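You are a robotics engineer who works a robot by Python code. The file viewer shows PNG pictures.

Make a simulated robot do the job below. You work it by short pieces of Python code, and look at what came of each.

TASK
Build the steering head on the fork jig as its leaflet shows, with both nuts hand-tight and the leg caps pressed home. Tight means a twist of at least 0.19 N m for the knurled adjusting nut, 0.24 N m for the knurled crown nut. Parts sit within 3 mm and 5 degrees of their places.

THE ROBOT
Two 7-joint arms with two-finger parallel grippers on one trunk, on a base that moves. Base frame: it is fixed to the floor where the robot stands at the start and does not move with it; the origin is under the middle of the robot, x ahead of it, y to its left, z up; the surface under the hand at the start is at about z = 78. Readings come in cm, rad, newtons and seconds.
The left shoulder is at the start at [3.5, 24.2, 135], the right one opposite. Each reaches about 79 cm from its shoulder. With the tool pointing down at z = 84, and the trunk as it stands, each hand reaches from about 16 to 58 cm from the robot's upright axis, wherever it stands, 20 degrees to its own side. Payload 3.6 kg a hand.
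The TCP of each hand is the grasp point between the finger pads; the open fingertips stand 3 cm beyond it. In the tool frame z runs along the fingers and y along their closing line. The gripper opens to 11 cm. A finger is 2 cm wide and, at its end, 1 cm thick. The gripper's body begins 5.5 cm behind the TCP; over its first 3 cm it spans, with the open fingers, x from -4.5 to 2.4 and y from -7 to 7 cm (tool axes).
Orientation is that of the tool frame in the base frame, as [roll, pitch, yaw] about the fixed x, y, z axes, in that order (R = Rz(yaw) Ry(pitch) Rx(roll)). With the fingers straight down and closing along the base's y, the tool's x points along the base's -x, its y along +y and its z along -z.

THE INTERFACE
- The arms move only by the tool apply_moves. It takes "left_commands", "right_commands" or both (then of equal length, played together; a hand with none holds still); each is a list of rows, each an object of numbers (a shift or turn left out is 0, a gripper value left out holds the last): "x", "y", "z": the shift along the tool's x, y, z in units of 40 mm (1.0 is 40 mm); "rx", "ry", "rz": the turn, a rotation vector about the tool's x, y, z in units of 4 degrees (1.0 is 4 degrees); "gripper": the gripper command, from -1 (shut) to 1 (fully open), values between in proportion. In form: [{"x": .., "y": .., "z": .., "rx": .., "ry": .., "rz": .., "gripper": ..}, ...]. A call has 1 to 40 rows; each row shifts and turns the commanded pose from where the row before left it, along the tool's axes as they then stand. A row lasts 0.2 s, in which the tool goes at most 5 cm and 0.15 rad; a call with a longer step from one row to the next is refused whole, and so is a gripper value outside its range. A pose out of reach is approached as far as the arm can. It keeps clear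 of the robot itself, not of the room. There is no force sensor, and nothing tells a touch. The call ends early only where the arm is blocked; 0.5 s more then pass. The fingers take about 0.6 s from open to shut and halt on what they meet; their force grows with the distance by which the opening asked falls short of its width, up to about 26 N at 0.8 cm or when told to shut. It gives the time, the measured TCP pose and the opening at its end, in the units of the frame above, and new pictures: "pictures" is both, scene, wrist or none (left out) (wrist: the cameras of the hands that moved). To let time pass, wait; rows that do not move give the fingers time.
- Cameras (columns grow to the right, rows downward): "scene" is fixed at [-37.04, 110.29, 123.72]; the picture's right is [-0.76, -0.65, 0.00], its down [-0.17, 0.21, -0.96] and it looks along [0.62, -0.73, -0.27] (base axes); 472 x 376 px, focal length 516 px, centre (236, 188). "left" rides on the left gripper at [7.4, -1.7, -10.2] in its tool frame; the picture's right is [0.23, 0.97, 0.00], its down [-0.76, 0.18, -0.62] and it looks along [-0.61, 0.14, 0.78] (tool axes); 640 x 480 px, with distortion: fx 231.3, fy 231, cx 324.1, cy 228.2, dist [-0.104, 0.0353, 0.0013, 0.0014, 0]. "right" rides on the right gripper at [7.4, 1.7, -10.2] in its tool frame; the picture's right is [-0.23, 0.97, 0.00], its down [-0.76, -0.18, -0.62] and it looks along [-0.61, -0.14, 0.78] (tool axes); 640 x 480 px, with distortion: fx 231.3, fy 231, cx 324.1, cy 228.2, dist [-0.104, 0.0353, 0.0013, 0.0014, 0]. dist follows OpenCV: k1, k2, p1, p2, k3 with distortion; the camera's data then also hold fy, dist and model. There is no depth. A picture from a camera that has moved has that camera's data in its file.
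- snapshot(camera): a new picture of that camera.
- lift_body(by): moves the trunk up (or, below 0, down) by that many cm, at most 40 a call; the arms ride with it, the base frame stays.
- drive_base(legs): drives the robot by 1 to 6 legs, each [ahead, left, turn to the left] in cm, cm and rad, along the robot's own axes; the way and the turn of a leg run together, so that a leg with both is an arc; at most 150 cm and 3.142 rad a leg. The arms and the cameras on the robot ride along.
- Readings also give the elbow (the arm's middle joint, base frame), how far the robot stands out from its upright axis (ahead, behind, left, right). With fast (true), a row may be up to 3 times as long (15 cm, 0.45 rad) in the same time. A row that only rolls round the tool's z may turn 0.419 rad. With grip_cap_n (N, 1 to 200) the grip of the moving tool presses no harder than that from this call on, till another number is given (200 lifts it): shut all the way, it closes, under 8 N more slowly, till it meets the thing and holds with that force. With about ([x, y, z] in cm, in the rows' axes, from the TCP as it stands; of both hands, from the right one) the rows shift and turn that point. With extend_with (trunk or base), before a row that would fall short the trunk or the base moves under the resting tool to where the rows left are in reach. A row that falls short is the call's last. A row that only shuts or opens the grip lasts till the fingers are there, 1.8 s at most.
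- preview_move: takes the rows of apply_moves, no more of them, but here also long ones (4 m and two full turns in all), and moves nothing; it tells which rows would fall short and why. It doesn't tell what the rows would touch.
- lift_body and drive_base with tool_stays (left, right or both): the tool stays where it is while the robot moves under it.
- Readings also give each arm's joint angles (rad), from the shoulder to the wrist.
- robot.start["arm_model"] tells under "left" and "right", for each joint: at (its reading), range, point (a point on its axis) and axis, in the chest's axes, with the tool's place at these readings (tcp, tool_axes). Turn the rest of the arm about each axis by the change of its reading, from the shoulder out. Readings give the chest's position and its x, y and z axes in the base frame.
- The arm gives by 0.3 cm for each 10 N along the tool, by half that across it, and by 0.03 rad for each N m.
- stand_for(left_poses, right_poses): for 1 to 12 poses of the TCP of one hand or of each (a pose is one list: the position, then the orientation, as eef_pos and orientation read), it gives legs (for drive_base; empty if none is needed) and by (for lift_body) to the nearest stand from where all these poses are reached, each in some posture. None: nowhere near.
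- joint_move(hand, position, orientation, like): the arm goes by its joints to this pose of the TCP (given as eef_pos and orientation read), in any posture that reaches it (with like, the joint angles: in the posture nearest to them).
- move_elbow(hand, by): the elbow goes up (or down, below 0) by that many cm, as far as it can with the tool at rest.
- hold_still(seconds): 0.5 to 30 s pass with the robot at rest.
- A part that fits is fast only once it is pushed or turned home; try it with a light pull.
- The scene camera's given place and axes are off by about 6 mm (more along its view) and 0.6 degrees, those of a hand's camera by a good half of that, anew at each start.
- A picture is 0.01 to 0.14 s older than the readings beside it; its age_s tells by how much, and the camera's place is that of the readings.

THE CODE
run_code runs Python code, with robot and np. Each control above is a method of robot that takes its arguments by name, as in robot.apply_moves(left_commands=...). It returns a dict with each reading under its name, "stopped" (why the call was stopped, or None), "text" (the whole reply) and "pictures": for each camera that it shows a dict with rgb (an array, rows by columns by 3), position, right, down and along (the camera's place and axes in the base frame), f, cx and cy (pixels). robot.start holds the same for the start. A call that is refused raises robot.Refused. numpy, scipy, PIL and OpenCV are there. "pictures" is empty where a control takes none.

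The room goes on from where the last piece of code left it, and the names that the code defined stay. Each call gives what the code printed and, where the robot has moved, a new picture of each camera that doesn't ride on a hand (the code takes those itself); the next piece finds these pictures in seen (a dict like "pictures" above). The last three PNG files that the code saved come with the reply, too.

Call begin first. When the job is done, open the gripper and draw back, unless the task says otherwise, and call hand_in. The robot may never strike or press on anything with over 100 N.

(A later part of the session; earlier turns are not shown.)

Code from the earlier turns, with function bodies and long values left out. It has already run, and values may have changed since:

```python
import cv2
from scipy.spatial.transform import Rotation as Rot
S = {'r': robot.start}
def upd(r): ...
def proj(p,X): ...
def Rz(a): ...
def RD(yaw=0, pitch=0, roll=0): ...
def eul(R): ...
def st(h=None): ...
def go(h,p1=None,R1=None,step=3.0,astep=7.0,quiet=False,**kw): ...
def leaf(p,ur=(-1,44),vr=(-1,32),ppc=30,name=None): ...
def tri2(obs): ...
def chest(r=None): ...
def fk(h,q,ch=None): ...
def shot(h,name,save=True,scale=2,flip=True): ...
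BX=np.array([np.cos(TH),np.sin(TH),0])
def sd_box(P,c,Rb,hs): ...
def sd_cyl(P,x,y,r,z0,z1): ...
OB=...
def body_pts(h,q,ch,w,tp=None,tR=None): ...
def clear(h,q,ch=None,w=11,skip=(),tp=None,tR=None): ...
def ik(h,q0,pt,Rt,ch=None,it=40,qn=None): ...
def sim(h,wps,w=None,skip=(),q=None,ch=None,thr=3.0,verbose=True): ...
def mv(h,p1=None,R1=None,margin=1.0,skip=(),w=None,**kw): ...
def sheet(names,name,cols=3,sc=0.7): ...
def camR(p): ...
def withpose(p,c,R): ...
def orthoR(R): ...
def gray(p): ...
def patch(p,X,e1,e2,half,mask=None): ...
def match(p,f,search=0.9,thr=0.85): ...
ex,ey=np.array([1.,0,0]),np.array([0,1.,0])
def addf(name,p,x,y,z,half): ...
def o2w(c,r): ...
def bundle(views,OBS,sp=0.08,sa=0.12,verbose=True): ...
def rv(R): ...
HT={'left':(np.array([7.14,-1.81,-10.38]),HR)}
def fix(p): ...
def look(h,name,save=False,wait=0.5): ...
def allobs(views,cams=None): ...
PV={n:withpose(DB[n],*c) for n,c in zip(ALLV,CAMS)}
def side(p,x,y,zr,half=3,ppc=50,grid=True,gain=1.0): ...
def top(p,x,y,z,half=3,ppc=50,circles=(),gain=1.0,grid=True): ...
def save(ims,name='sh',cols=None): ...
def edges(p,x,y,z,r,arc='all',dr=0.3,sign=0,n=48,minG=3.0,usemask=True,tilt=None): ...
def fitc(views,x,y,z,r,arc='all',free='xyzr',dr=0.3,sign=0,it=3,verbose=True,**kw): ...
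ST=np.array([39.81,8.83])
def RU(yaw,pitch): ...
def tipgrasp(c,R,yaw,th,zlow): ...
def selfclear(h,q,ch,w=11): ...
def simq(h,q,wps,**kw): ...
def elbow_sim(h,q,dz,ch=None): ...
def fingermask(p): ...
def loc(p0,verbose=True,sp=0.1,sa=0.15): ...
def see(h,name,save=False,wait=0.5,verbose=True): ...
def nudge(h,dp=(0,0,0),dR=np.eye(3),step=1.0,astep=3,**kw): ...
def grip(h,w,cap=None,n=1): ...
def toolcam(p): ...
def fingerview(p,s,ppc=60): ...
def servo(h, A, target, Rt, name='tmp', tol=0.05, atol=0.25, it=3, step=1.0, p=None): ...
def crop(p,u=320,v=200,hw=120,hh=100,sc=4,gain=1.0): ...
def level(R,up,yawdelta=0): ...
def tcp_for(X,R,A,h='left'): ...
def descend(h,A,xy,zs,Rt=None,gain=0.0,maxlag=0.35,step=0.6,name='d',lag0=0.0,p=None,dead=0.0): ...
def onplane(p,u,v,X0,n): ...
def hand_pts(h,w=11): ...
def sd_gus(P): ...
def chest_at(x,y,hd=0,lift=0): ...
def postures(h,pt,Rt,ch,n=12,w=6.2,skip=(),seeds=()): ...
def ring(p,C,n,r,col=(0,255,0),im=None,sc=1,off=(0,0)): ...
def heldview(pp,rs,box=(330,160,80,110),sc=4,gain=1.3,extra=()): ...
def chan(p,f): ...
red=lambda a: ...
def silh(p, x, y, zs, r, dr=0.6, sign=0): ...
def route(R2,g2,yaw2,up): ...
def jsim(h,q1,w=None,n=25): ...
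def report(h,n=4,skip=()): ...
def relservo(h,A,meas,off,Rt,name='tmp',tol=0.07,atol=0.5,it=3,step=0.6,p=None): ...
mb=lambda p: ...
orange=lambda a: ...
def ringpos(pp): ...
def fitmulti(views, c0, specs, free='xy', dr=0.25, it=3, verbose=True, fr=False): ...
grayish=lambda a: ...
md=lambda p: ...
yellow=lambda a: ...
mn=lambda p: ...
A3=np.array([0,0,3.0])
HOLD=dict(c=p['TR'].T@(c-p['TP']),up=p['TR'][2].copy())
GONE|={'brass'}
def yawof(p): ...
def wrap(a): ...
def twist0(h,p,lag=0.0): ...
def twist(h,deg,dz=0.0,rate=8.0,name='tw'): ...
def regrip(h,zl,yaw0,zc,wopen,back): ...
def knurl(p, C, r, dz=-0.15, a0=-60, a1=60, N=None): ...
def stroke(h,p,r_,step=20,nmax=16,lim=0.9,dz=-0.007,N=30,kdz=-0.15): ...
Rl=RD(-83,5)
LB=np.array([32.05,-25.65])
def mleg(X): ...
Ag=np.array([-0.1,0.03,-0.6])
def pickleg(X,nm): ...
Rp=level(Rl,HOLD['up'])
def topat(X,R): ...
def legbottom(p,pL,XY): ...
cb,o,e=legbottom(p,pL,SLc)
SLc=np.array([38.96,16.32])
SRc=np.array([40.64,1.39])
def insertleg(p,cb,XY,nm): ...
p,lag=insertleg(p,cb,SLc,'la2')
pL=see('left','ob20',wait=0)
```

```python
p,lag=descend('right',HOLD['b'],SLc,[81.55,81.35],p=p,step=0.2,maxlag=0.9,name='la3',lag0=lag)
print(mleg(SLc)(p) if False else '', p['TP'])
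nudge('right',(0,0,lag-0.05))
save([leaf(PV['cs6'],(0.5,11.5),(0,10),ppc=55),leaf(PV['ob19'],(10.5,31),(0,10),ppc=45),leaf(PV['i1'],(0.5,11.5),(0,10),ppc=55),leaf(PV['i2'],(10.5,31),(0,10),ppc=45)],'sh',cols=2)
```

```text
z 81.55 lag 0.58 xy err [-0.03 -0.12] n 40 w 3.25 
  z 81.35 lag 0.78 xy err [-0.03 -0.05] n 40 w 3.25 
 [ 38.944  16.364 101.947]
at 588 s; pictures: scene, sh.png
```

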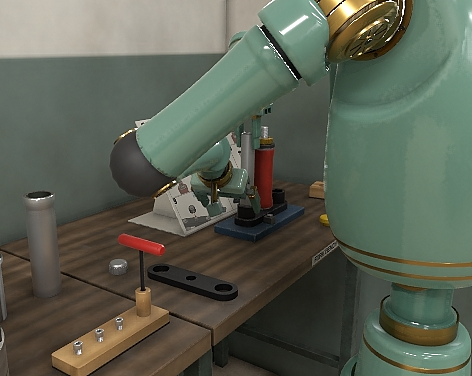

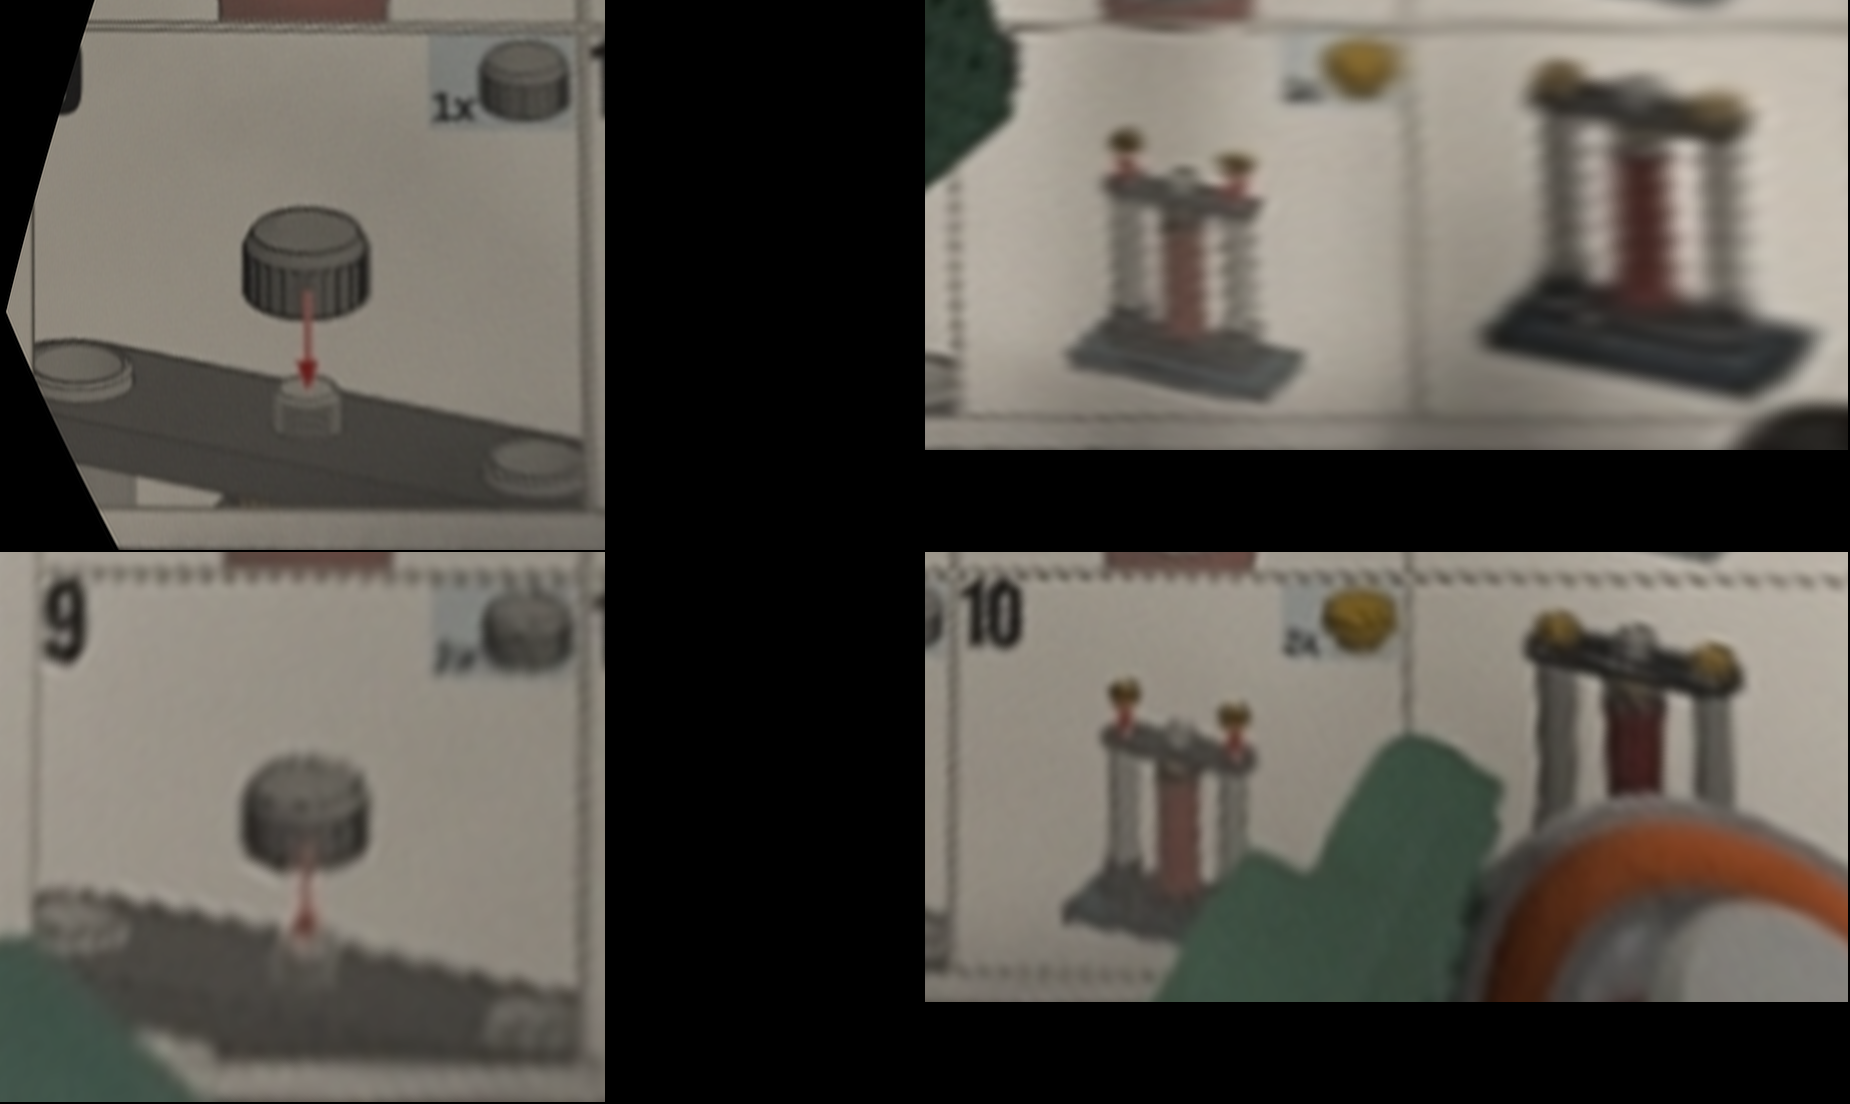

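```python
grip('right',5.2,n=2); nudge('right',(0,0,9),step=1.2); p=see('right','la4')
OB['legL']=lambda P:sd_cyl(P,*SLc,1.65,82,102.6)
c=fitmulti([p],[*SLc,102.5],[(0,1.3,'near',1,None),(0,1.66,'far',-1,None)],free='xy'); print(c[:2]-SLc)
mv('left',(29,24,90),RD(-55,45)); mv('left',(30,13,89.5),RD(-42,45)); report('left')
mv('right',(36,-8,112),Rl); mv('right',(33,-20,109),Rl); report('right'); mv('right',tcp_for([*LB,104.5],Rl,Ag,'right'),Rl); report('right')
p=pickleg(LB,'lb')
save([heldview(PV[n],[(HOLD['c'],1.65),(HOLD['c']-19.3*HOLD['up'],1.65)],box=(330,160,110,130),sc=2.5) for n in('lbb','lbc')])
```

```text
right width 5.22 at [ 38.87  16.28 102.1 ]
  loc n 55 d [-0.02  0.23 -0.08  0.01 -0.11 -0.06] tool [ 38.95   16.203 110.914] read-true [ 0.04 -0.11  0.09] [0.05 0.12 0.03]
[ 38.943  16.35  102.5     1.3     1.66 ] n 48 mad 0.010
[-0.017  0.03 ]
left at [28.8  23.86 89.87] err [-0.2  -0.14 -0.13] aerr [-0.09  0.17  0.01] elb [11.7, 62.4, 102.12] w 10.95
left at [30.08 13.01 89.39] err [ 0.08  0.01 -0.11] aerr [ 0.12 -0.39 -0.03] elb [10.67, 49.45, 100.97] w 10.95
      {('legL', 'finger'): 1.0, ('sock', 'finger'): 2.3, ('legL', 'body'): 3.5, ('crown', 'finger'): 4.8} q [0.593, -0.086, -1.244, 1.484, 0.365, -1.246, 0.977]
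right at [ 35.85  -7.89 111.98] err [-0.15  0.11 -0.02] aerr [ 0.32 -0.17  0.02] elb [10.24, -19.97, 133.61] w 5.22
right at [ 33.04 -20.03 109.14] err [ 0.04 -0.03  0.14] aerr [0.16 0.23 0.1 ] elb [4.73, -23.24, 130.72] w 5.22
      {('rwall', 'elbow'): 6.6, ('rwall', 'fore'): 6.7, ('legB', 'finger'): 7.9, ('rwall', 'body'): 9.0} q [2.119, 1.311, -2.128, 1.613, -2.098, 1.785, -1.979]
right at [ 31.88 -25.84 103.88] err [-0.07  -0.26  -0.097] aerr [-0.17  0.13  0.05] elb [3.34, -23.26, 129.15] w 5.22
      {('legB', 'finger'): 2.2, ('rwall', 'body'): 3.4, ('rwall', 'wrist'): 4.4, ('rwall', 'fore'): 4.5} q [1.995, 1.361, -2.14, 1.48, -2.051, 1.607, -2.066]
  servo 0 n 0 tgt [ 32.05 -25.71 103.1 ] err [ 0.18  0.25 -1.29] ang [ 0.26  0.1  -0.09]
  servo 1 n 0 tgt [ 31.99 -25.57 103.1 ] err [-0.01 -0.    0.04] ang [ 0.22 -0.   -0.04]
  servo 0 n 0 tgt [ 31.99 -25.57  98.9 ] err [-0.01 -0.   -4.16] ang [ 0.22 -0.   -0.04]
  servo 1 n 0 tgt [ 32.11 -25.85  98.9 ] err [-0.02 -0.19 -0.14] ang [ 0.33  0.01 -0.1 ]
  servo 2 n 0 tgt [ 32.03 -25.72  98.9 ] err [-0.05  0.05  0.08] ang [ 0.26  0.02 -0.08]
  servo 3 n 0 tgt [ 32.08 -25.81  98.9 ] err [ 0.03 -0.06  0.09] ang [ 0.31  0.07 -0.01]
      {('legB', 'finger'): 1.0, ('rwall', 'body'): 3.9, ('legB', 'body'): 4.7, ('rwall', 'wrist'): 4.8, ('rwall', 'fore'): 4.8} q [1.827, 1.318, -2.135, 1.438, -1.97, 1.407, -1.972]
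right width 3.24 at [ 32.04 -25.42  98.35]
right width 3.26 at [ 32.08 -25.44  98.34]
  loc n 0 d [0. 0. 0. 0. 0. 0.] tool [ 32.094 -25.718  98.146] read-true [-0.01  0.29  0.19] [-0.01  0.06 -0.09]
{'c': array([-0.035,  0.031, -0.754]), 'up': array([-0.085,  0.002, -0.996])}
  z 99.40 lag -0.10 xy err [-0.07 -0.02] n 0 w 3.25 [ 0.13 -0.03 -0.36]
  z 100.40 lag 0.09 xy err [0.05 0.05] n 0 w 3.25 [ 0.13 -0.13 -0.34]
  z 101.60 lag 0.08 xy err [-0.04  0.07] n 0 w 3.25 [ 0.03 -0.03 -0.4 ]
  z 103.00 lag 0.05 xy err [ 0.06 -0.05] n 0 w 3.25 [ 0.16 -0.08 -0.35]
  z 104.50 lag 0.13 xy err [-0.04  0.  ] n 0 w 3.25 [ 0.09  0.01 -0.28]
at 614 s; pictures: scene, sh.png
```

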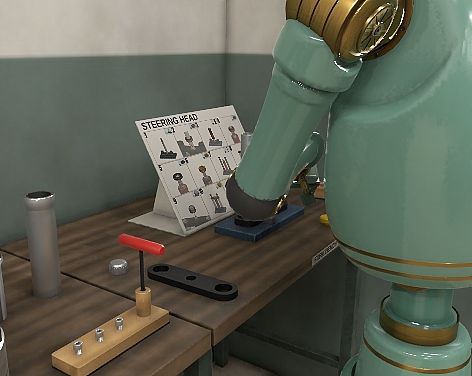

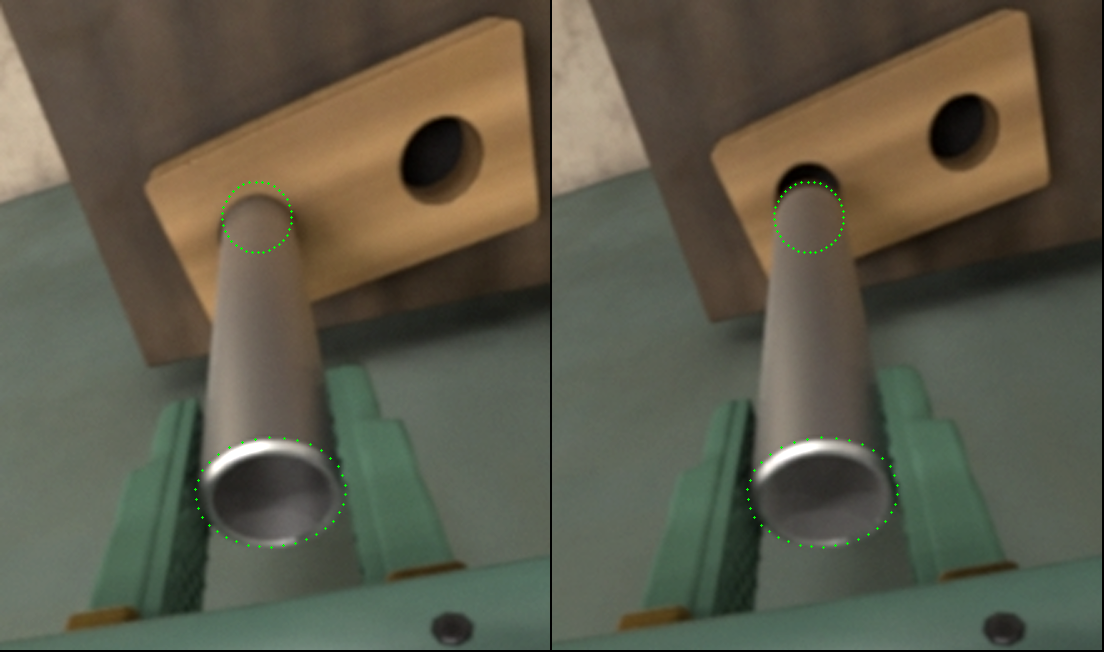

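```python
del OB['legB']
nudge('left',(-2.2,0,0)); report('left')
Rp=level(Rl,HOLD['up']); Rq=level(RD(-132,5),HOLD['up'])
mv('right',topat((33,-23,109),Rp),Rp,step=2,quiet=True); mv('right',topat((38,-10,109),Rp),Rp,step=2.5,quiet=True); mv('right',topat((*SRc,108),Rq),Rq,step=2.5); report('right')
p=servo('right',HOLD['c'],[*SRc,106.6],Rq,name='lb1',it=2,tol=0.1,atol=0.3)
pL=see('left','ob21',wait=0)
save([side(pL,*SRc,(81,95),half=3.5,ppc=55,gain=1.6),heldview(p,[(HOLD['c'],1.6),(HOLD['c']-19.3*HOLD['up'],1.6)],box=(330,160,70,110),sc=3.5,gain=1.6,extra=[([*SRc,84.95],1.7)])])
cb,o,e=legbottom(p,pL,SRc)
```

```text
{('legL', 'finger'): 3.1, ('sock', 'finger'): 3.9, ('legL', 'body'): 5.4, ('crown', 'finger'): 5.5} q [0.545, -0.079, -1.257, 1.545, 0.332, -1.293, 1.002]
right at [ 40.5    1.42 107.15] err [-0.034  0.006 -0.18 ] aerr [-0.08  0.17 -0.16] elb [18.13, -14.04, 130.06] w 3.25
      {('stem', 'finger'): 4.3, ('tube', 'finger'): 4.7, ('stem', 'body'): 9.1, ('legL', 'finger'): 11.3} q [1.789, 0.794, -1.834, 1.532, -2.044, 1.812, -0.684]
  servo 0 n 11 err [ 0.03 -0.02 -1.1 ] ang [-0.06 -0.1  -0.02]
  servo 1 n 10 err [-0.02 -0.01  0.02] ang [0.32 0.21 0.46]
  servo 2 n 10 err [-0.02  0.04 -0.01] ang [-0.12 -0.27 -0.  ]
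  loc n 10 d [ 0.   -0.04 -0.08  0.01 -0.11  0.05] tool [28.031 13.096 89.472] read-true [-0.1  -0.02 -0.  ] [0.09 0.1  0.1 ]
[40.503  1.285 87.308  1.6  ] n 24 views 1 mad 0.019
own [[88.81, -0.05, 1.61], [90.31, -0.1, 1.6]]
top [ 40.664   1.354 106.608] nominal [40.574  1.395 87.308] fit [-0.137 -0.105] -> along e 0.17 | left [[87.91, 0.3, 1.65], [88.81, 0.29, 1.64], [90.31, 0.29, 1.64], [91.81, 0.28, 1.65]] socket [[83.2, 0.02, 2.25], [84.2, 0.07, 2.2]] [-0.63  -0.777  0.   ]
at 622 s; pictures: scene, sh.png
```

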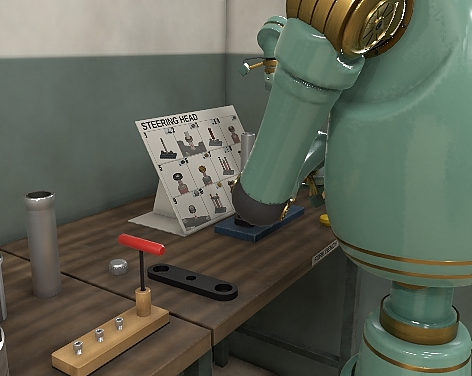

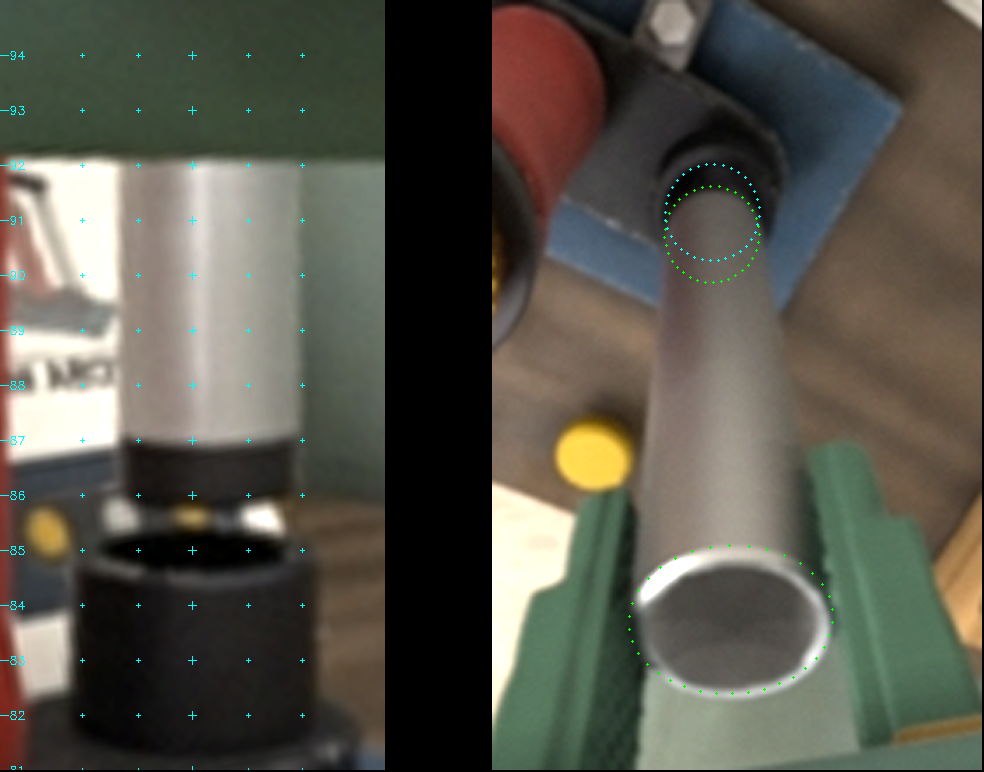

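```python
HOLD['c']=HOLD['c']+p['TR'].T@(0.2*e)
p,lag=insertleg(p,np.array([40.475,1.225+0.04,cb[2]]),SRc,'lb2')
pL=see('left','ob22',wait=0)
save([side(pL,*SRc,(81,93),half=3.5,ppc=55,gain=1.6),crop(p,330,160,70,110,3,1.6)])
```

```text
servo 0 n 10 err [ 0.17  0.16 -0.66] ang [-0.08 -0.19  0.  ]
  servo 1 n 11 err [-0.08  0.01 -0.01] ang [-0.06  0.29  0.  ]
  servo 2 n 11 err [-0.09  0.02 -0.01] ang [-0.05  0.29  0.  ]
  servo 3 n 11 err [-0.04  0.15  0.02] ang [ 0.21 -0.13  0.01]
  servo 4 n 11 err [ 0.08 -0.17 -0.08] ang [-0.34 -0.06 -0.07]
  z 85.00 lag 0.07 xy err [-0.13  0.19] n 11 w 3.25 [0.31 0.09 0.01]
  z 84.60 lag 0.04 xy err [0.03 0.06] n 11 w 3.25 [-0.01 -0.41  0.09]
  z 84.10 lag 0.13 xy err [0.02 0.08] n 10 w 3.25 [-0.06 -0.58  0.08]
  z 83.40 lag 0.14 xy err [0.05 0.12] n 11 w 3.25 [-0.14 -0.58  0.09]
  z 82.70 lag 0.13 xy err [0.07 0.15] n 11 w 3.25 [-0.06 -0.69  0.05]
  z 82.20 lag -0.01 xy err [0.09 0.13] n 11 w 3.25 [-0.16 -0.45  0.1 ]
  z 81.80 lag 0.38 xy err [0.1  0.16] n 10 w 3.25 [ 0.14 -0.49  0.09]
  -> lagging, stop
top at [ 40.56    1.501 102.626]
  loc n 10 d [-0.   -0.04 -0.09  0.01 -0.12  0.04] tool [27.997 13.109 89.471] read-true [-0.1  -0.02 -0.  ] [ 0.03  0.17 -0.04]
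at 636 s; pictures: scene, sh.png
```

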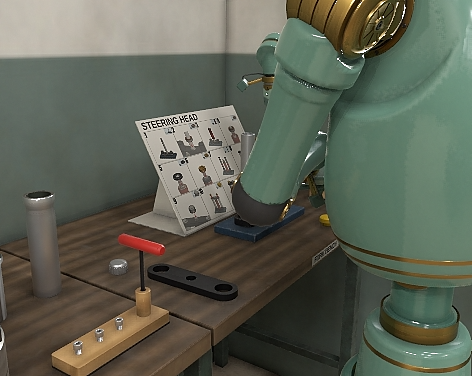

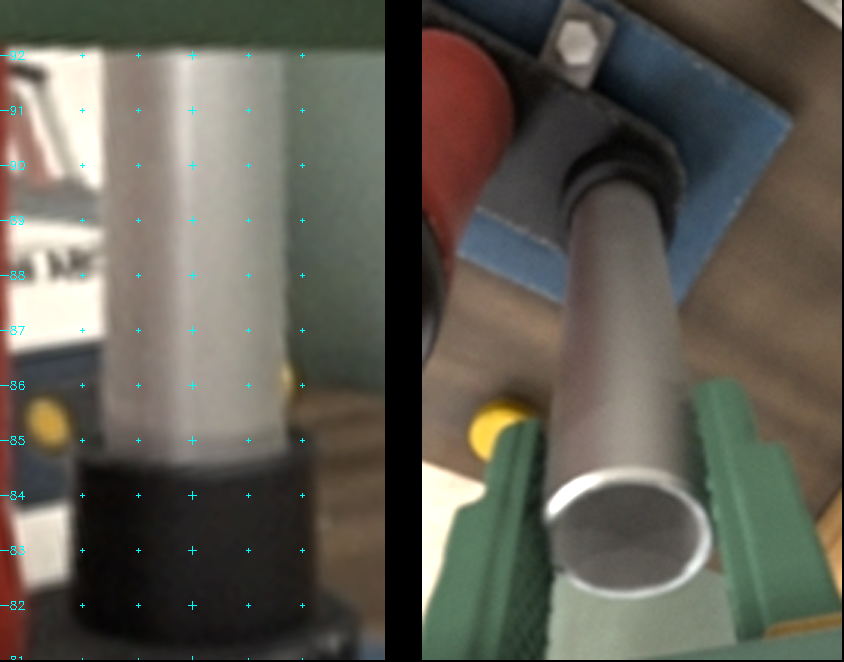

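```python
nudge('right',(0,0,0.3)); grip('right',5.0,n=2); nudge('right',(0,0,9),step=1.2); p1=see('right','lb3')
OB['legR']=lambda P:sd_cyl(P,*SRc,1.65,82,102.6)
mv('left',(26,24,92),RD(-45,40)); mv('left',(28,40,104),RD(-20,15))
grip('right',11)
mv('right',(43,9,112),RD(-8,0),astep=8); p2=see('right','lb4')
mv('right',(37,8,112),RD(-175,0),astep=8); p3=see('right','lb5')
LSP=[(0,1.3,'near',1,None),(0,1.66,'far',-1,None)]
TLg=fitmulti([PV['la4'],p2,p3],[*SLc,102.5],LSP,free='xyz',fr=True); TRg=fitmulti([p1,p2,p3],[*SRc,102.5],LSP,free='xyz',fr=True); print(TLg[:2]-SLc,TRg[:2]-SRc)
save([top(p,*X[:3],half=2.3,ppc=55,circles=X[3:],gain=1.2) for X in (TLg,TRg) for p in (p2,p3)])
```

```text
right width 5.04 at [ 40.69   1.71 101.94]
  loc n 12 d [ 0.11  0.03 -0.06  0.03 -0.14 -0.08] tool [ 40.481   1.664 110.791] read-true [-0.13  0.02 -0.02] [-0.01  0.21 -0.01]
left at [26.01 24.07 91.96] err [ 0.01  0.07 -0.04] aerr [-0.27  0.2   0.17] elb [8.29, 59.34, 99.9] w 10.95
left at [ 28.04  39.79 104.14] err [ 0.04 -0.21  0.14] aerr [-0.09 -0.16 -0.15] elb [17.81, 67.46, 110.58] w 10.95
  elbow differs from model by [-1.7 -2.  -3.1]
right width 10.98 at [ 40.33   1.68 110.77]
right at [ 43.02   9.07 112.2 ] err [0.02 0.07 0.2 ] aerr [-0.01 -0.23  0.35] elb [20.58, -9.12, 134.68] w 10.98
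  loc n 59 d [ 0.01  0.08  0.07  0.06  0.06 -0.04] tool [ 43.176   9.046 112.127] read-true [-0.17  0.01  0.06] [-0.1  -0.03 -0.02]
right at [ 37.13   7.93 111.97] err [ 0.13 -0.07 -0.03] aerr [ 0.38  0.03 -0.24] elb [18.03, -14.33, 131.01] w 10.98
  loc n 10 d [ 0.07  0.02  0.03  0.12 -0.07 -0.01] tool [ 37.276   7.862 111.858] read-true [-0.14  0.07  0.1 ] [-0.15  0.09  0.12]
[ 38.943  16.272 102.351   1.313   1.674] n 144 mad 0.021
[ 40.584   1.388 102.561   1.324   1.615] n 144 mad 0.013
[-0.017 -0.048] [-0.056 -0.002]
at 654 s; pictures: scene, sh.png
```

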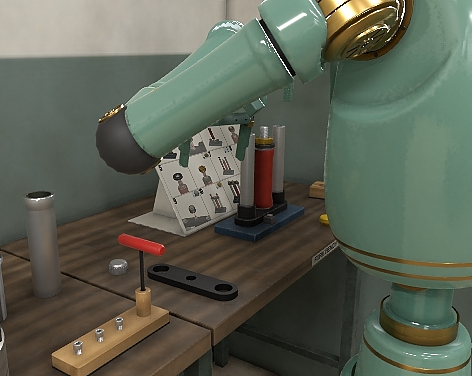

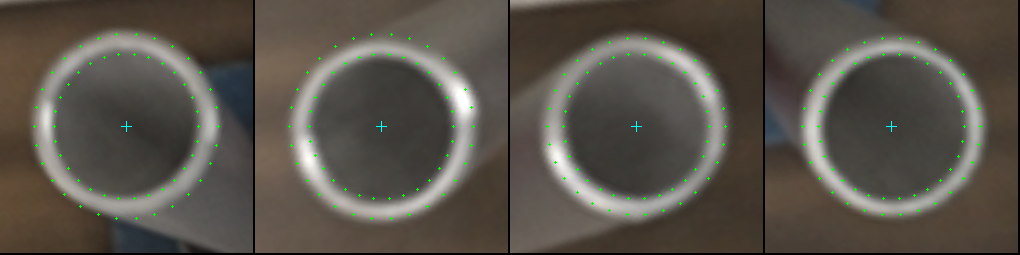

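```python
q,e,b=sim('right',[((49,0,120),RD(-120,-5))],thr=6)
ch=chest_at(-3,22.5,0,-7.3); print(fk('right',q,ch)[0],{k:round(v,1) for k,v in clear('right',q,ch).items() if v<9})
PLc=np.array([28.44,46.3]); ql=np.array(S['r']['left_joint angles']); print(fk('left',ql,ch)[0],{k:round(v,1) for k,v in clear('left',ql,ch).items() if v<9})
for v in [((30,46,100),RD(6.6,0)),((*PLc,81.2),RD(6.6,0)),((*PLc,100),RD(6.6,0)),((34,34,111),RD(-50,0)),((*ST,110),RD(-83.6,0)),((*ST,104),RD(-83.6,0))]:
    ql,e,b=sim('left',[v],q=ql,ch=ch,w=7,thr=4)
```

```text
sim right ikerr 0.00 q [ 1.97  0.61 -1.82  1.   -1.9   1.95 -1.31] elb [ 20.5  -9.1 135.5] {}
[ 56.405  -8.063 119.928] {}
[ 35.334  31.775 104.118] {('legL', 'finger'): np.float64(8.4)}
sim left ikerr 0.00 q [ 0.78  0.95 -0.91  2.32  1.98 -2.27  2.09] elb [ 16.1  70.8 113.5] {}
sim left ikerr 0.00 q [ 0.29  0.78 -0.85  1.97  1.22 -1.8   1.55] elb [  8.7  67.  104.8] {('table', 'finger'): 0.2, ('plate', 'finger'): 0.8, ('tkey', 'fore'): 2.1}
sim left ikerr 0.00 q [ 0.72  0.98 -0.87  2.38  1.98 -2.28  2.11] elb [ 15.   71.3 113.3] {('plate', 'finger'): 1.3, ('table', 'finger'): 2.1, ('tkey', 'fore'): 3.2}
sim left ikerr 0.00 q [ 1.28  0.53 -1.07  2.12  2.54 -2.64  1.7 ] elb [ 28.7  60.1 118.6] {}
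sim left ikerr 1.93 q [ 1.23 -0.3  -0.97  1.29  2.15 -2.83  1.08] elb [ 29.1  35.2 117.1] {}
sim left ikerr 0.00 q [ 1.11 -0.37 -0.97  1.13  1.73 -2.55  0.72] elb [ 26.9  33.2 114.3] {('tube', 'finger'): 1.5, ('stem', 'finger'): 2.1}
at 654 s; pictures: none, as the robot has not moved
```

```python
mv('right',(48,2,120),RD(-120,-5)); mv('left',(28,50,108),RD(0,10))
ch=chest_at(-2,19.5,0,-7.3)
for h in('left','right'): print(fk(h,S['r'][h+'_joint angles'],ch)[0],{k:round(v,1) for k,v in clear(h,S['r'][h+'_joint angles'],ch).items() if v<10})
upd(robot.drive_base(legs=[[8,-11.3,0]])); upd(robot.move_elbow(hand='left',by=12)); st()
ql=None
for v in [((30,46,100),RD(6.6,0)),((*PLc,81.2),RD(6.6,0)),((*PLc,100),RD(6.6,0)),((34,34,111),RD(-50,0)),((*ST,110),RD(-83.6,0)),((*ST,104),RD(-83.6,0))]:
    ql,e,b=sim('left',[v],q=ql,w=7,thr=4)
mv('left',(31,46.5,96),RD(6.6,0)); p=see('left','pt0',True)
```

```text
right at [ 47.97   2.26 120.08] err [-0.03  0.26  0.08] aerr [-0.36  0.1   0.27] elb [20.12, -9.21, 135.67] w 10.98
left at [ 27.88  50.06 107.95] err [-0.12  0.06 -0.05] aerr [0.09 0.43 0.16] elb [15.32, 75.59, 117.22] w 10.95
[ 36.185  38.984 107.996] {}
[ 56.378  -8.92  120.102] {('rwall', 'fore'): np.float64(8.5), ('rwall', 'elbow'): np.float64(6.4), ('rwall', 'upper'): np.float64(9.4)}
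left p [ 36.    38.75 107.86] z [ 0.168 -0.    -0.986] y [-0.001  1.    -0.001] w 10.95 elb [24.27, 66.31, 128.4] q [1.735, 0.909, -1.677, 2.279, 1.967, -1.78, 1.939]
right p [ 56.1   -9.16 120.02] z [ 0.043  0.07  -0.997] y [ 0.865 -0.502  0.003] w 10.98 elb [28.16, -20.75, 135.69] q [1.991, 0.62, -1.803, 1.1, -1.904, 1.951, -1.222]
base [-2.14, 18.89, 0.001] chest [0.71, 19.34, 127.31] out [65.6, 29.3, 53.5, 46.9] t 660.4
sim left ikerr 0.00 q [ 1.53  1.18 -1.76  2.35  1.82 -1.66  1.82] elb [ 17.1  71.2 124.9] {}
sim left ikerr 0.00 q [ 1.09  1.   -1.88  2.    1.23 -1.23  1.69] elb [ 18.5  68.2 116.2] {('table', 'finger'): 0.2, ('plate', 'finger'): 0.8}
sim left ikerr 0.00 q [ 1.52  1.22 -1.76  2.4   1.81 -1.67  1.83] elb [ 16.   71.8 124.9] {('plate', 'finger'): 1.3, ('table', 'finger'): 2.1}
sim left ikerr 0.00 q [ 1.75  0.74 -1.58  2.19  2.28 -1.92  1.2 ] elb [ 27.7  62.2 129.6] {}
sim left ikerr 0.00 q [ 1.63 -0.11 -1.48  1.33  2.21 -2.03  0.67] elb [ 33.4  37.  126.8] {}
sim left ikerr 0.00 q [ 1.5  -0.11 -1.52  1.32  2.04 -1.95  0.61] elb [ 33.   37.  122.6] {('tube', 'finger'): 1.5, ('stem', 'finger'): 2.3}
left at [30.94 46.56 96.21] err [-0.06  0.06  0.21] aerr [ 0.52 -0.17 -0.15] elb [17.63, 70.81, 123.17] w 10.95
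  loc n 7 d [ 0.03  0.07 -0.   -0.    0.05  0.03] tool [31.105 46.508 96.292] read-true [-0.15  0.02 -0.13] [ 0.07 -0.06  0.01]
at 663 s; pictures: scene, pt0.png
```

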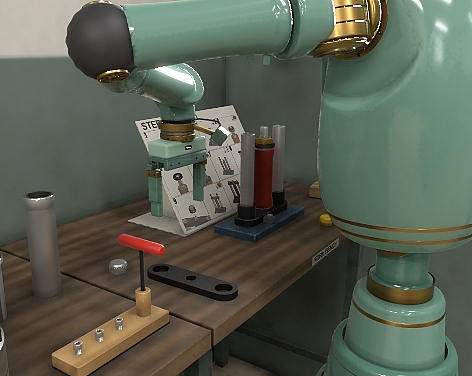

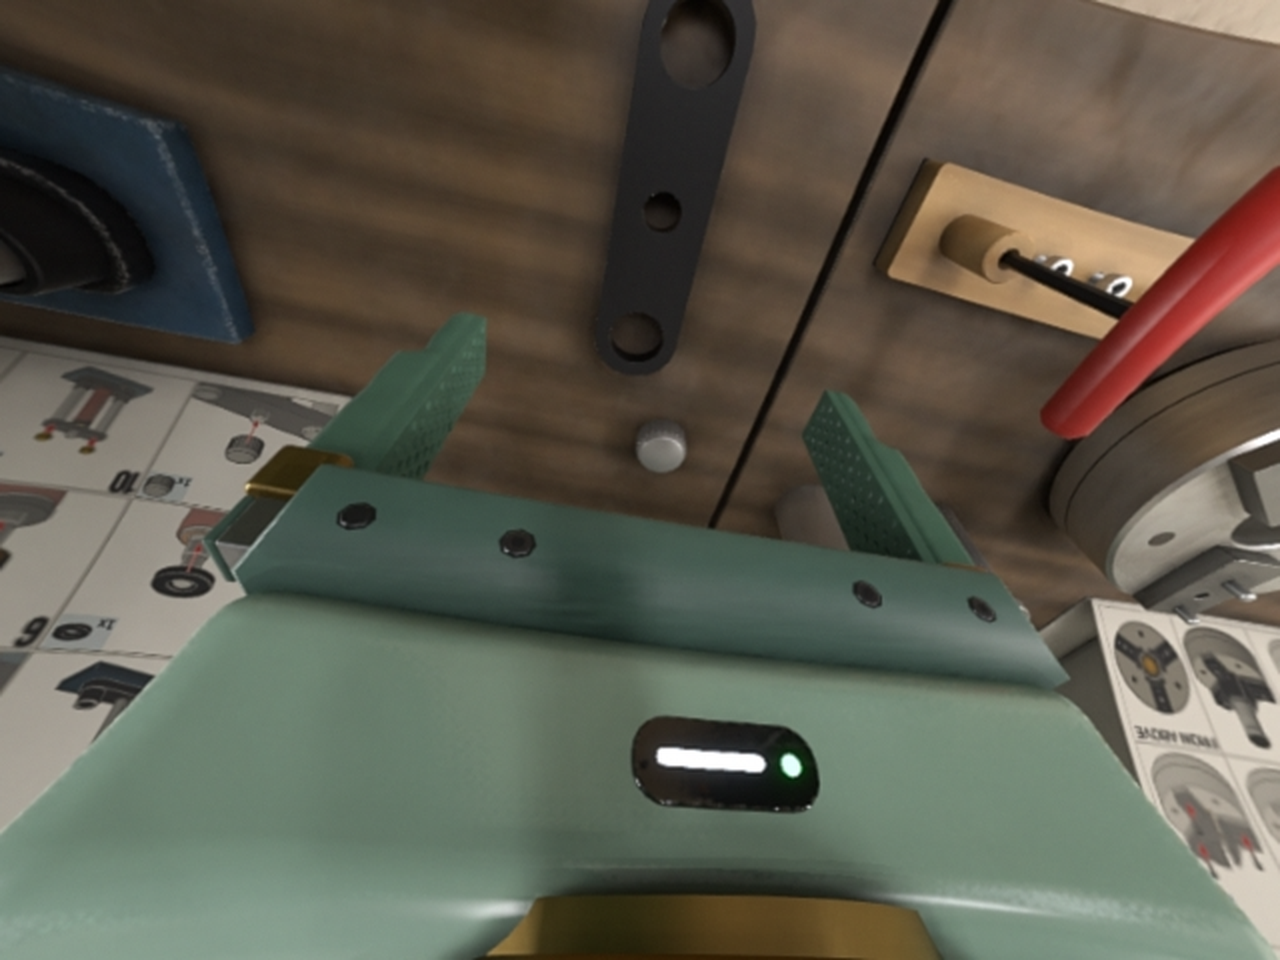

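```python
bluish=lambda a:100*(a[...,2]+8)/(a[...,0]+8)
pv=[PV[n] for n in ['pt0','s1','cl3','cl4','cl5','cl10','cl11','cl8']]
H0=fitmulti(pv,[*PLc,79.3],[(0,1.05,'all',1,bluish)],free='xyz',fr=True)
H1=fitmulti(pv,[*(PLc-7.5*BX[:2]),H0[2]],[(0,1.7,'all',1,bluish)],free='xyz',fr=True,dr=0.3)
H2=fitmulti(pv,[*(PLc+7.5*BX[:2]),H0[2]],[(0,1.7,'all',1,bluish)],free='xyz',fr=True,dr=0.3)
d=H2[:2]-H1[:2]; print(np.linalg.norm(d),np.degrees(np.arctan2(d[1],d[0])),(H1[:2]+H2[:2])/2)
save([top(p,*X[:3],half=3,ppc=55,circles=[X[3],2.7],gain=2.2) for X in (H1,H0,H2)])
```

```text
[28.594 46.182 79.404  0.933] n 357 mad 0.055
[21.183 45.109 79.412  1.601] n 265 mad 0.055
[36.043 47.207 79.251  1.623] n 354 mad 0.051
15.007632203964448 8.036675304399047 [28.613 46.158]
at 663 s; pictures: sh.png
```

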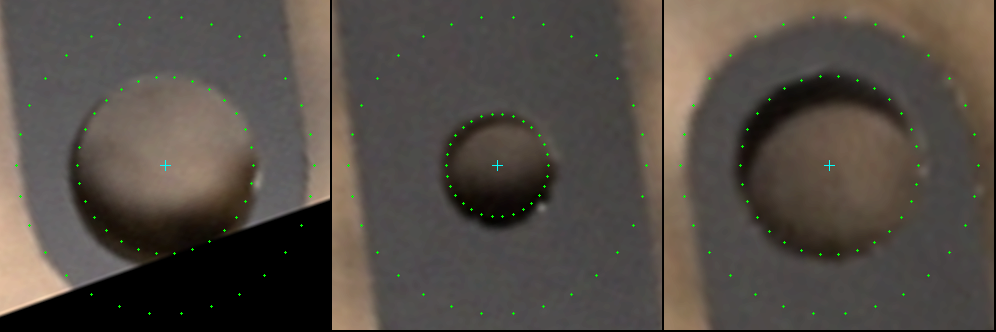

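```python
def platechan(p,X):
    u=np.round(proj(p,X)).astype(int); c0=np.median(p['rgb'][max(u[1]-1,0):u[1]+2,u[0]-1:u[0]+2].reshape(-1,3),0)
    return lambda a:np.minimum(np.linalg.norm(a-c0,axis=2),22)*3
def hole(p,c,r,ax,free='xy',fr=False,verbose=False,dr=0.25,arc='all'):
    return fitmulti([p],c,[(0,r,arc,-1,platechan(p,np.array(c)+ax*(r+1.0)))],free=free,fr=fr,verbose=verbose,dr=dr)
PA=Rz(8)@ex
for n in ['pt0','s1','cl3','cl5','cl10']:
    pp=PV[n]; a=hole(pp,[21.1,45.1,79.4],1.72,PA,fr=True); b=hole(pp,[28.55,46.15,79.4],1.05,PA,fr=True); c=hole(pp,[36,47.2,79.4],1.72,-PA,fr=True); print(n,a,b,c)
grip('left',7); Rg=RD(8,0)
mpl=lambda p:hole(p,[28.55,46.15,79.4],1.05,PA)[:3]
p=relservo('left',A3,mpl,[0,0,1.0],Rg,it=2,tol=0.1,atol=0.3,step=1.5); report('left')
p=relservo('left',A3,mpl,[0,0,-1.2],Rg,it=3,tol=0.06,atol=0.3,p=p,step=0.5,name='pt1')
a=hole(p,[21.1,45.1,79.4],1.72,PA,fr=True); b=hole(p,[28.55,46.15,79.4],1.05,PA,fr=True); print(a,b,np.linalg.norm(a[:2]-b[:2]),p['TP'])
save([cv2.resize(np.clip(p['rgb'][:300,170:470]*1.8,0,255).astype(np.uint8),None,fx=2.5,fy=2.5,interpolation=cv2.INTER_CUBIC)])
```

```text
pt0 [21.104 45.145 79.4    1.736] [28.483 46.167 79.4    1.059] [35.949 47.199 79.4    1.712]
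s1 [21.189 45.168 79.4    1.74 ] [28.579 46.193 79.4    1.064] [36.021 47.213 79.4    1.762]
cl3 [21.173 45.142 79.4    1.731] [28.596 46.15  79.4    1.078] [35.981 47.191 79.4    1.755]
cl5 [21.152 45.17  79.4    1.734] [28.535 46.207 79.4    1.062] [35.98  47.241 79.4    1.752]
cl10 [21.048 45.24  79.4    1.744] [28.495 46.239 79.4    1.136] [35.977 47.281 79.4    1.843]
left width 6.93 at [30.88 46.41 96.24]
  servo 0 n 10 tgt [28.56 46.14 80.4 ] err [ -2.57  -0.35 -12.93] ang [-0.11 -0.26  1.62]
  servo 1 n 0 tgt [28.62 46.11 80.4 ] err [-0.05  0.02 -0.01] ang [-0.26  0.04  0.05]
      {('plate', 'finger'): 1.4, ('table', 'finger'): 2.2, ('tkey', 'body'): 6.4, ('tkey', 'finger'): 7.3} q [1.112, 1.026, -1.855, 2.049, 1.271, -1.283, 1.733]
  servo 0 n 0 tgt [28.62 46.11 78.2 ] err [-0.05  0.02 -2.21] ang [-0.26  0.04  0.05]
  servo 1 n 0 tgt [28.56 46.15 78.2 ] err [-0.07 -0.03  0.08] ang [-0.16 -0.06 -0.05]
  servo 2 n 0 tgt [28.6  46.27 78.2 ] err [ 0.1   0.04 -0.  ] ang [-0.19 -0.06 -0.02]
  servo 3 n 0 tgt [28.52 46.29 78.2 ] err [ 0.01  0.02 -0.01] ang [-0.06  0.02  0.06]
[21.04  45.188 79.4    1.762] [28.522 46.28  79.4    1.072] 7.560809947113853 [28.504 46.275 81.207]
at 671 s; pictures: scene, sh.png
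```

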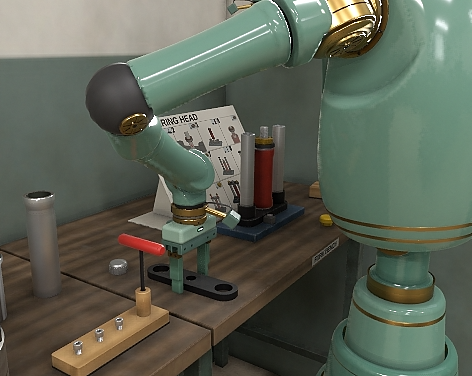

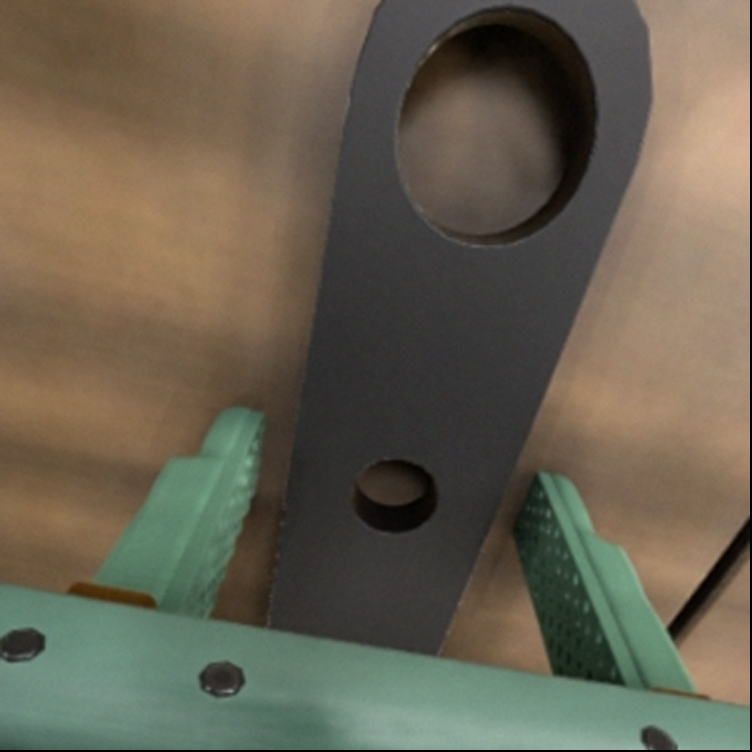

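```python
grip('left',0,n=2); p=see('left','pt2'); GONE|={'hole'}; del OB['plate']
def plate_in_tool(p,c0,n0,up):
    # work in a frame where the plate is level: rotate the tool frame so that 'up' is +z
    Rl_=Rot.align_vectors([[0,0,1],[-1,0,0]],[up,[1,0,0]],weights=[100,1])[0].as_matrix(); t,Rc=HT[p['h']]
    q=withpose(p,Rl_@t,Rl_@Rc); c=Rl_@c0; n=Rl_@n0; ax=(c-n)/np.linalg.norm(c-n)
    a=hole(q,n,1.74,ax,fr=True,dr=0.2); b=hole(q,c,1.06,-ax,fr=True,dr=0.2)
    A_,B_=Rl_.T@a[:3],Rl_.T@b[:3]; s=7.5/np.linalg.norm(A_-B_)
    print('near',t+(A_-t)*s,'centre',t+(B_-t)*s,'scale %.4f'%s,'r',a[3]*s,b[3]*s)
    return t+(A_-t)*s,t+(B_-t)*s
up=p['TR'][2].copy(); N_,C_=plate_in_tool(p,np.array([0,0,1.75]),np.array([7.5,0,1.75]),up)
nudge('left',(0,0,3),step=0.6); p2=see('left','pt3'); N2,C2=plate_in_tool(p2,C_,N_,up)
HOLD=dict(c=C2,n=N2,up=up)
```

```text
left width 5.2 at [28.45 46.19 81.13]
  loc n 0 d [0. 0. 0. 0. 0. 0.] tool [28.627 46.256 81.295] read-true [-0.17 -0.07 -0.17] [-0.    0.03 -0.03]
near [7.567 0.004 1.767] centre [0.068 0.052 1.767] scale 1.0014 r 1.7613135424803843 1.0693823257286035
  loc n 1 d [ 0.01  0.    0.03 -0.02 -0.04  0.01] tool [28.57  46.088 84.089] read-true [-0.11  0.13 -0.16] [ 0.11  0.03 -0.11]
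near [7.531 0.032 1.898] centre [0.031 0.049 1.897] scale 1.0107 r 1.7569562768336846 1.0766024380592216
at 674 s; pictures: scene
```

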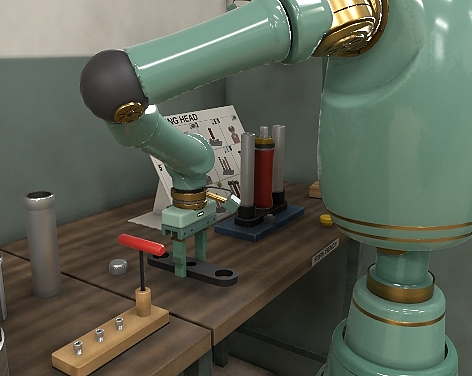

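```python
HOLD['c']=np.array([0.05,0.045,1.82]); HOLD['n']=np.array([7.55,0.018,1.82])
TLt=TLg[:2].copy(); TRt=TRg[:2].copy(); dd=TLt-TRt; ang=np.degrees(np.arctan2(-dd[0],dd[1])); print('leg line',ang,np.linalg.norm(dd),(TLt+TRt)/2)
def plateR(ang):
    R=level(RD(ang-90,0),HOLD['up']); v=R@(HOLD['n']-HOLD['c']); return Rz(ang-np.degrees(np.arctan2(-v[0],v[1])))@R
Rp=plateR(6.35)
mv('left',(29,45,100),Rg,step=2.5); mv('left',(33,36,111),RD(-30,0),step=2.5,astep=5); mv('left',tcp_for([*ST,108],Rp,HOLD['c']),Rp,step=2.5,astep=5)
for v in [((55,-7,113),RD(-225,10)),((53,-6,110),RD(-230,15))]: sim('right',[v],thr=7)
```

```text
leg line 6.292871702794689 14.974785953576959 [39.763  8.83 ]
left at [ 28.9   44.68 100.16] err [-0.1  -0.32  0.16] aerr [0.14 0.08 0.34] elb [17.69, 70.79, 124.65] w 5.2
left at [ 32.9   35.99 110.96] err [-0.1  -0.01 -0.04] aerr [ 0.17 -0.23  0.12] elb [26.28, 64.15, 130.3] w 5.2
left at [ 39.45   8.6  109.63] err [-0.161 -0.209 -0.108] aerr [-0.07  0.39 -0.06] elb [32.98, 37.12, 126.27] w 5.2
sim right ikerr 0.02 q [ 1.78  0.57 -1.66  1.02 -1.99  2.04  0.56] elb [ 30.2 -19.2 130.5] {('rwall', 'elbow'): 6.5}
sim right ikerr 0.02 q [ 1.69  0.63 -1.61  1.13 -1.93  1.99  0.72] elb [ 29.4 -20.9 128.3] {('rwall', 'elbow'): 5.9}
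at 681 s; pictures: scene
```

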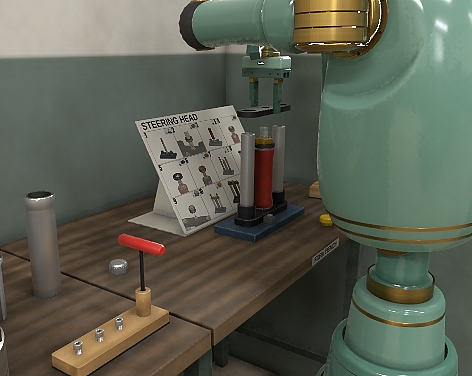

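```python
mv('right',(54,-7,111),RD(-232,15),astep=8)
p=servo('left',HOLD['c'],[*ST,105.3],Rp,name='pt4',it=3,tol=0.05,atol=0.3)
pR=see('right','ob23',True,wait=0)
N3,C3=plate_in_tool(p,HOLD['c'],HOLD['n'],HOLD['up'])
def platestate(p):
    c=p['TP']+p['TR']@HOLD['c']; n=p['TP']+p['TR']@HOLD['n']; f=2*c-n
    print('centre',(c[:2]-ST).round(2),'z %.2f'%c[2],'near',(n[:2]-TLt).round(2),'z %.2f'%n[2],'far',(f[:2]-TRt).round(2),'z %.2f'%f[2]); return c,n,f
c,n,f=platestate(p)
save([top(p,*TLt,102.45,half=3,ppc=60,circles=[1.62],gain=1.5),top(pR,*f,half=3,ppc=60,circles=[1.75],gain=2),side(pR,*TRt,(100,106),half=3,ppc=60,gain=1.6)])
```

```text
right at [ 53.82  -7.12 111.15] err [-0.18 -0.12  0.15] aerr [0.13 0.13 0.15] elb [29.73, -20.8, 129.46] w 10.98
  servo 0 n 44 err [ 0.13  0.08 -2.64] ang [-0.08 -0.31  0.02]
  servo 1 n 39 err [-0.11 -0.22 -0.05] ang [-0.    0.28  0.02]
  servo 2 n 39 err [ 0.04  0.02 -0.05] ang [ 0.16 -0.02  0.07]
  servo 3 n 41 err [-0.06  0.03  0.01] ang [ 0.17 -0.07  0.07]
  loc n 38 d [ 0.05 -0.1   0.01  0.08  0.07  0.01] tool [ 53.968  -7.251 110.972] read-true [-0.16  0.16  0.13] [-0.    0.06 -0.03]
near [7.564 0.062 1.927] centre [0.064 0.028 1.927] scale 1.0087 r 1.7591265752843106 1.07383853342363
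centre [ 0.06 -0.03] z 105.29 near [ 0.11 -0.02] z 105.24 far [ 0.1  -0.04] z 105.34
at 690 s; pictures: scene, ob23.png, sh.png
```

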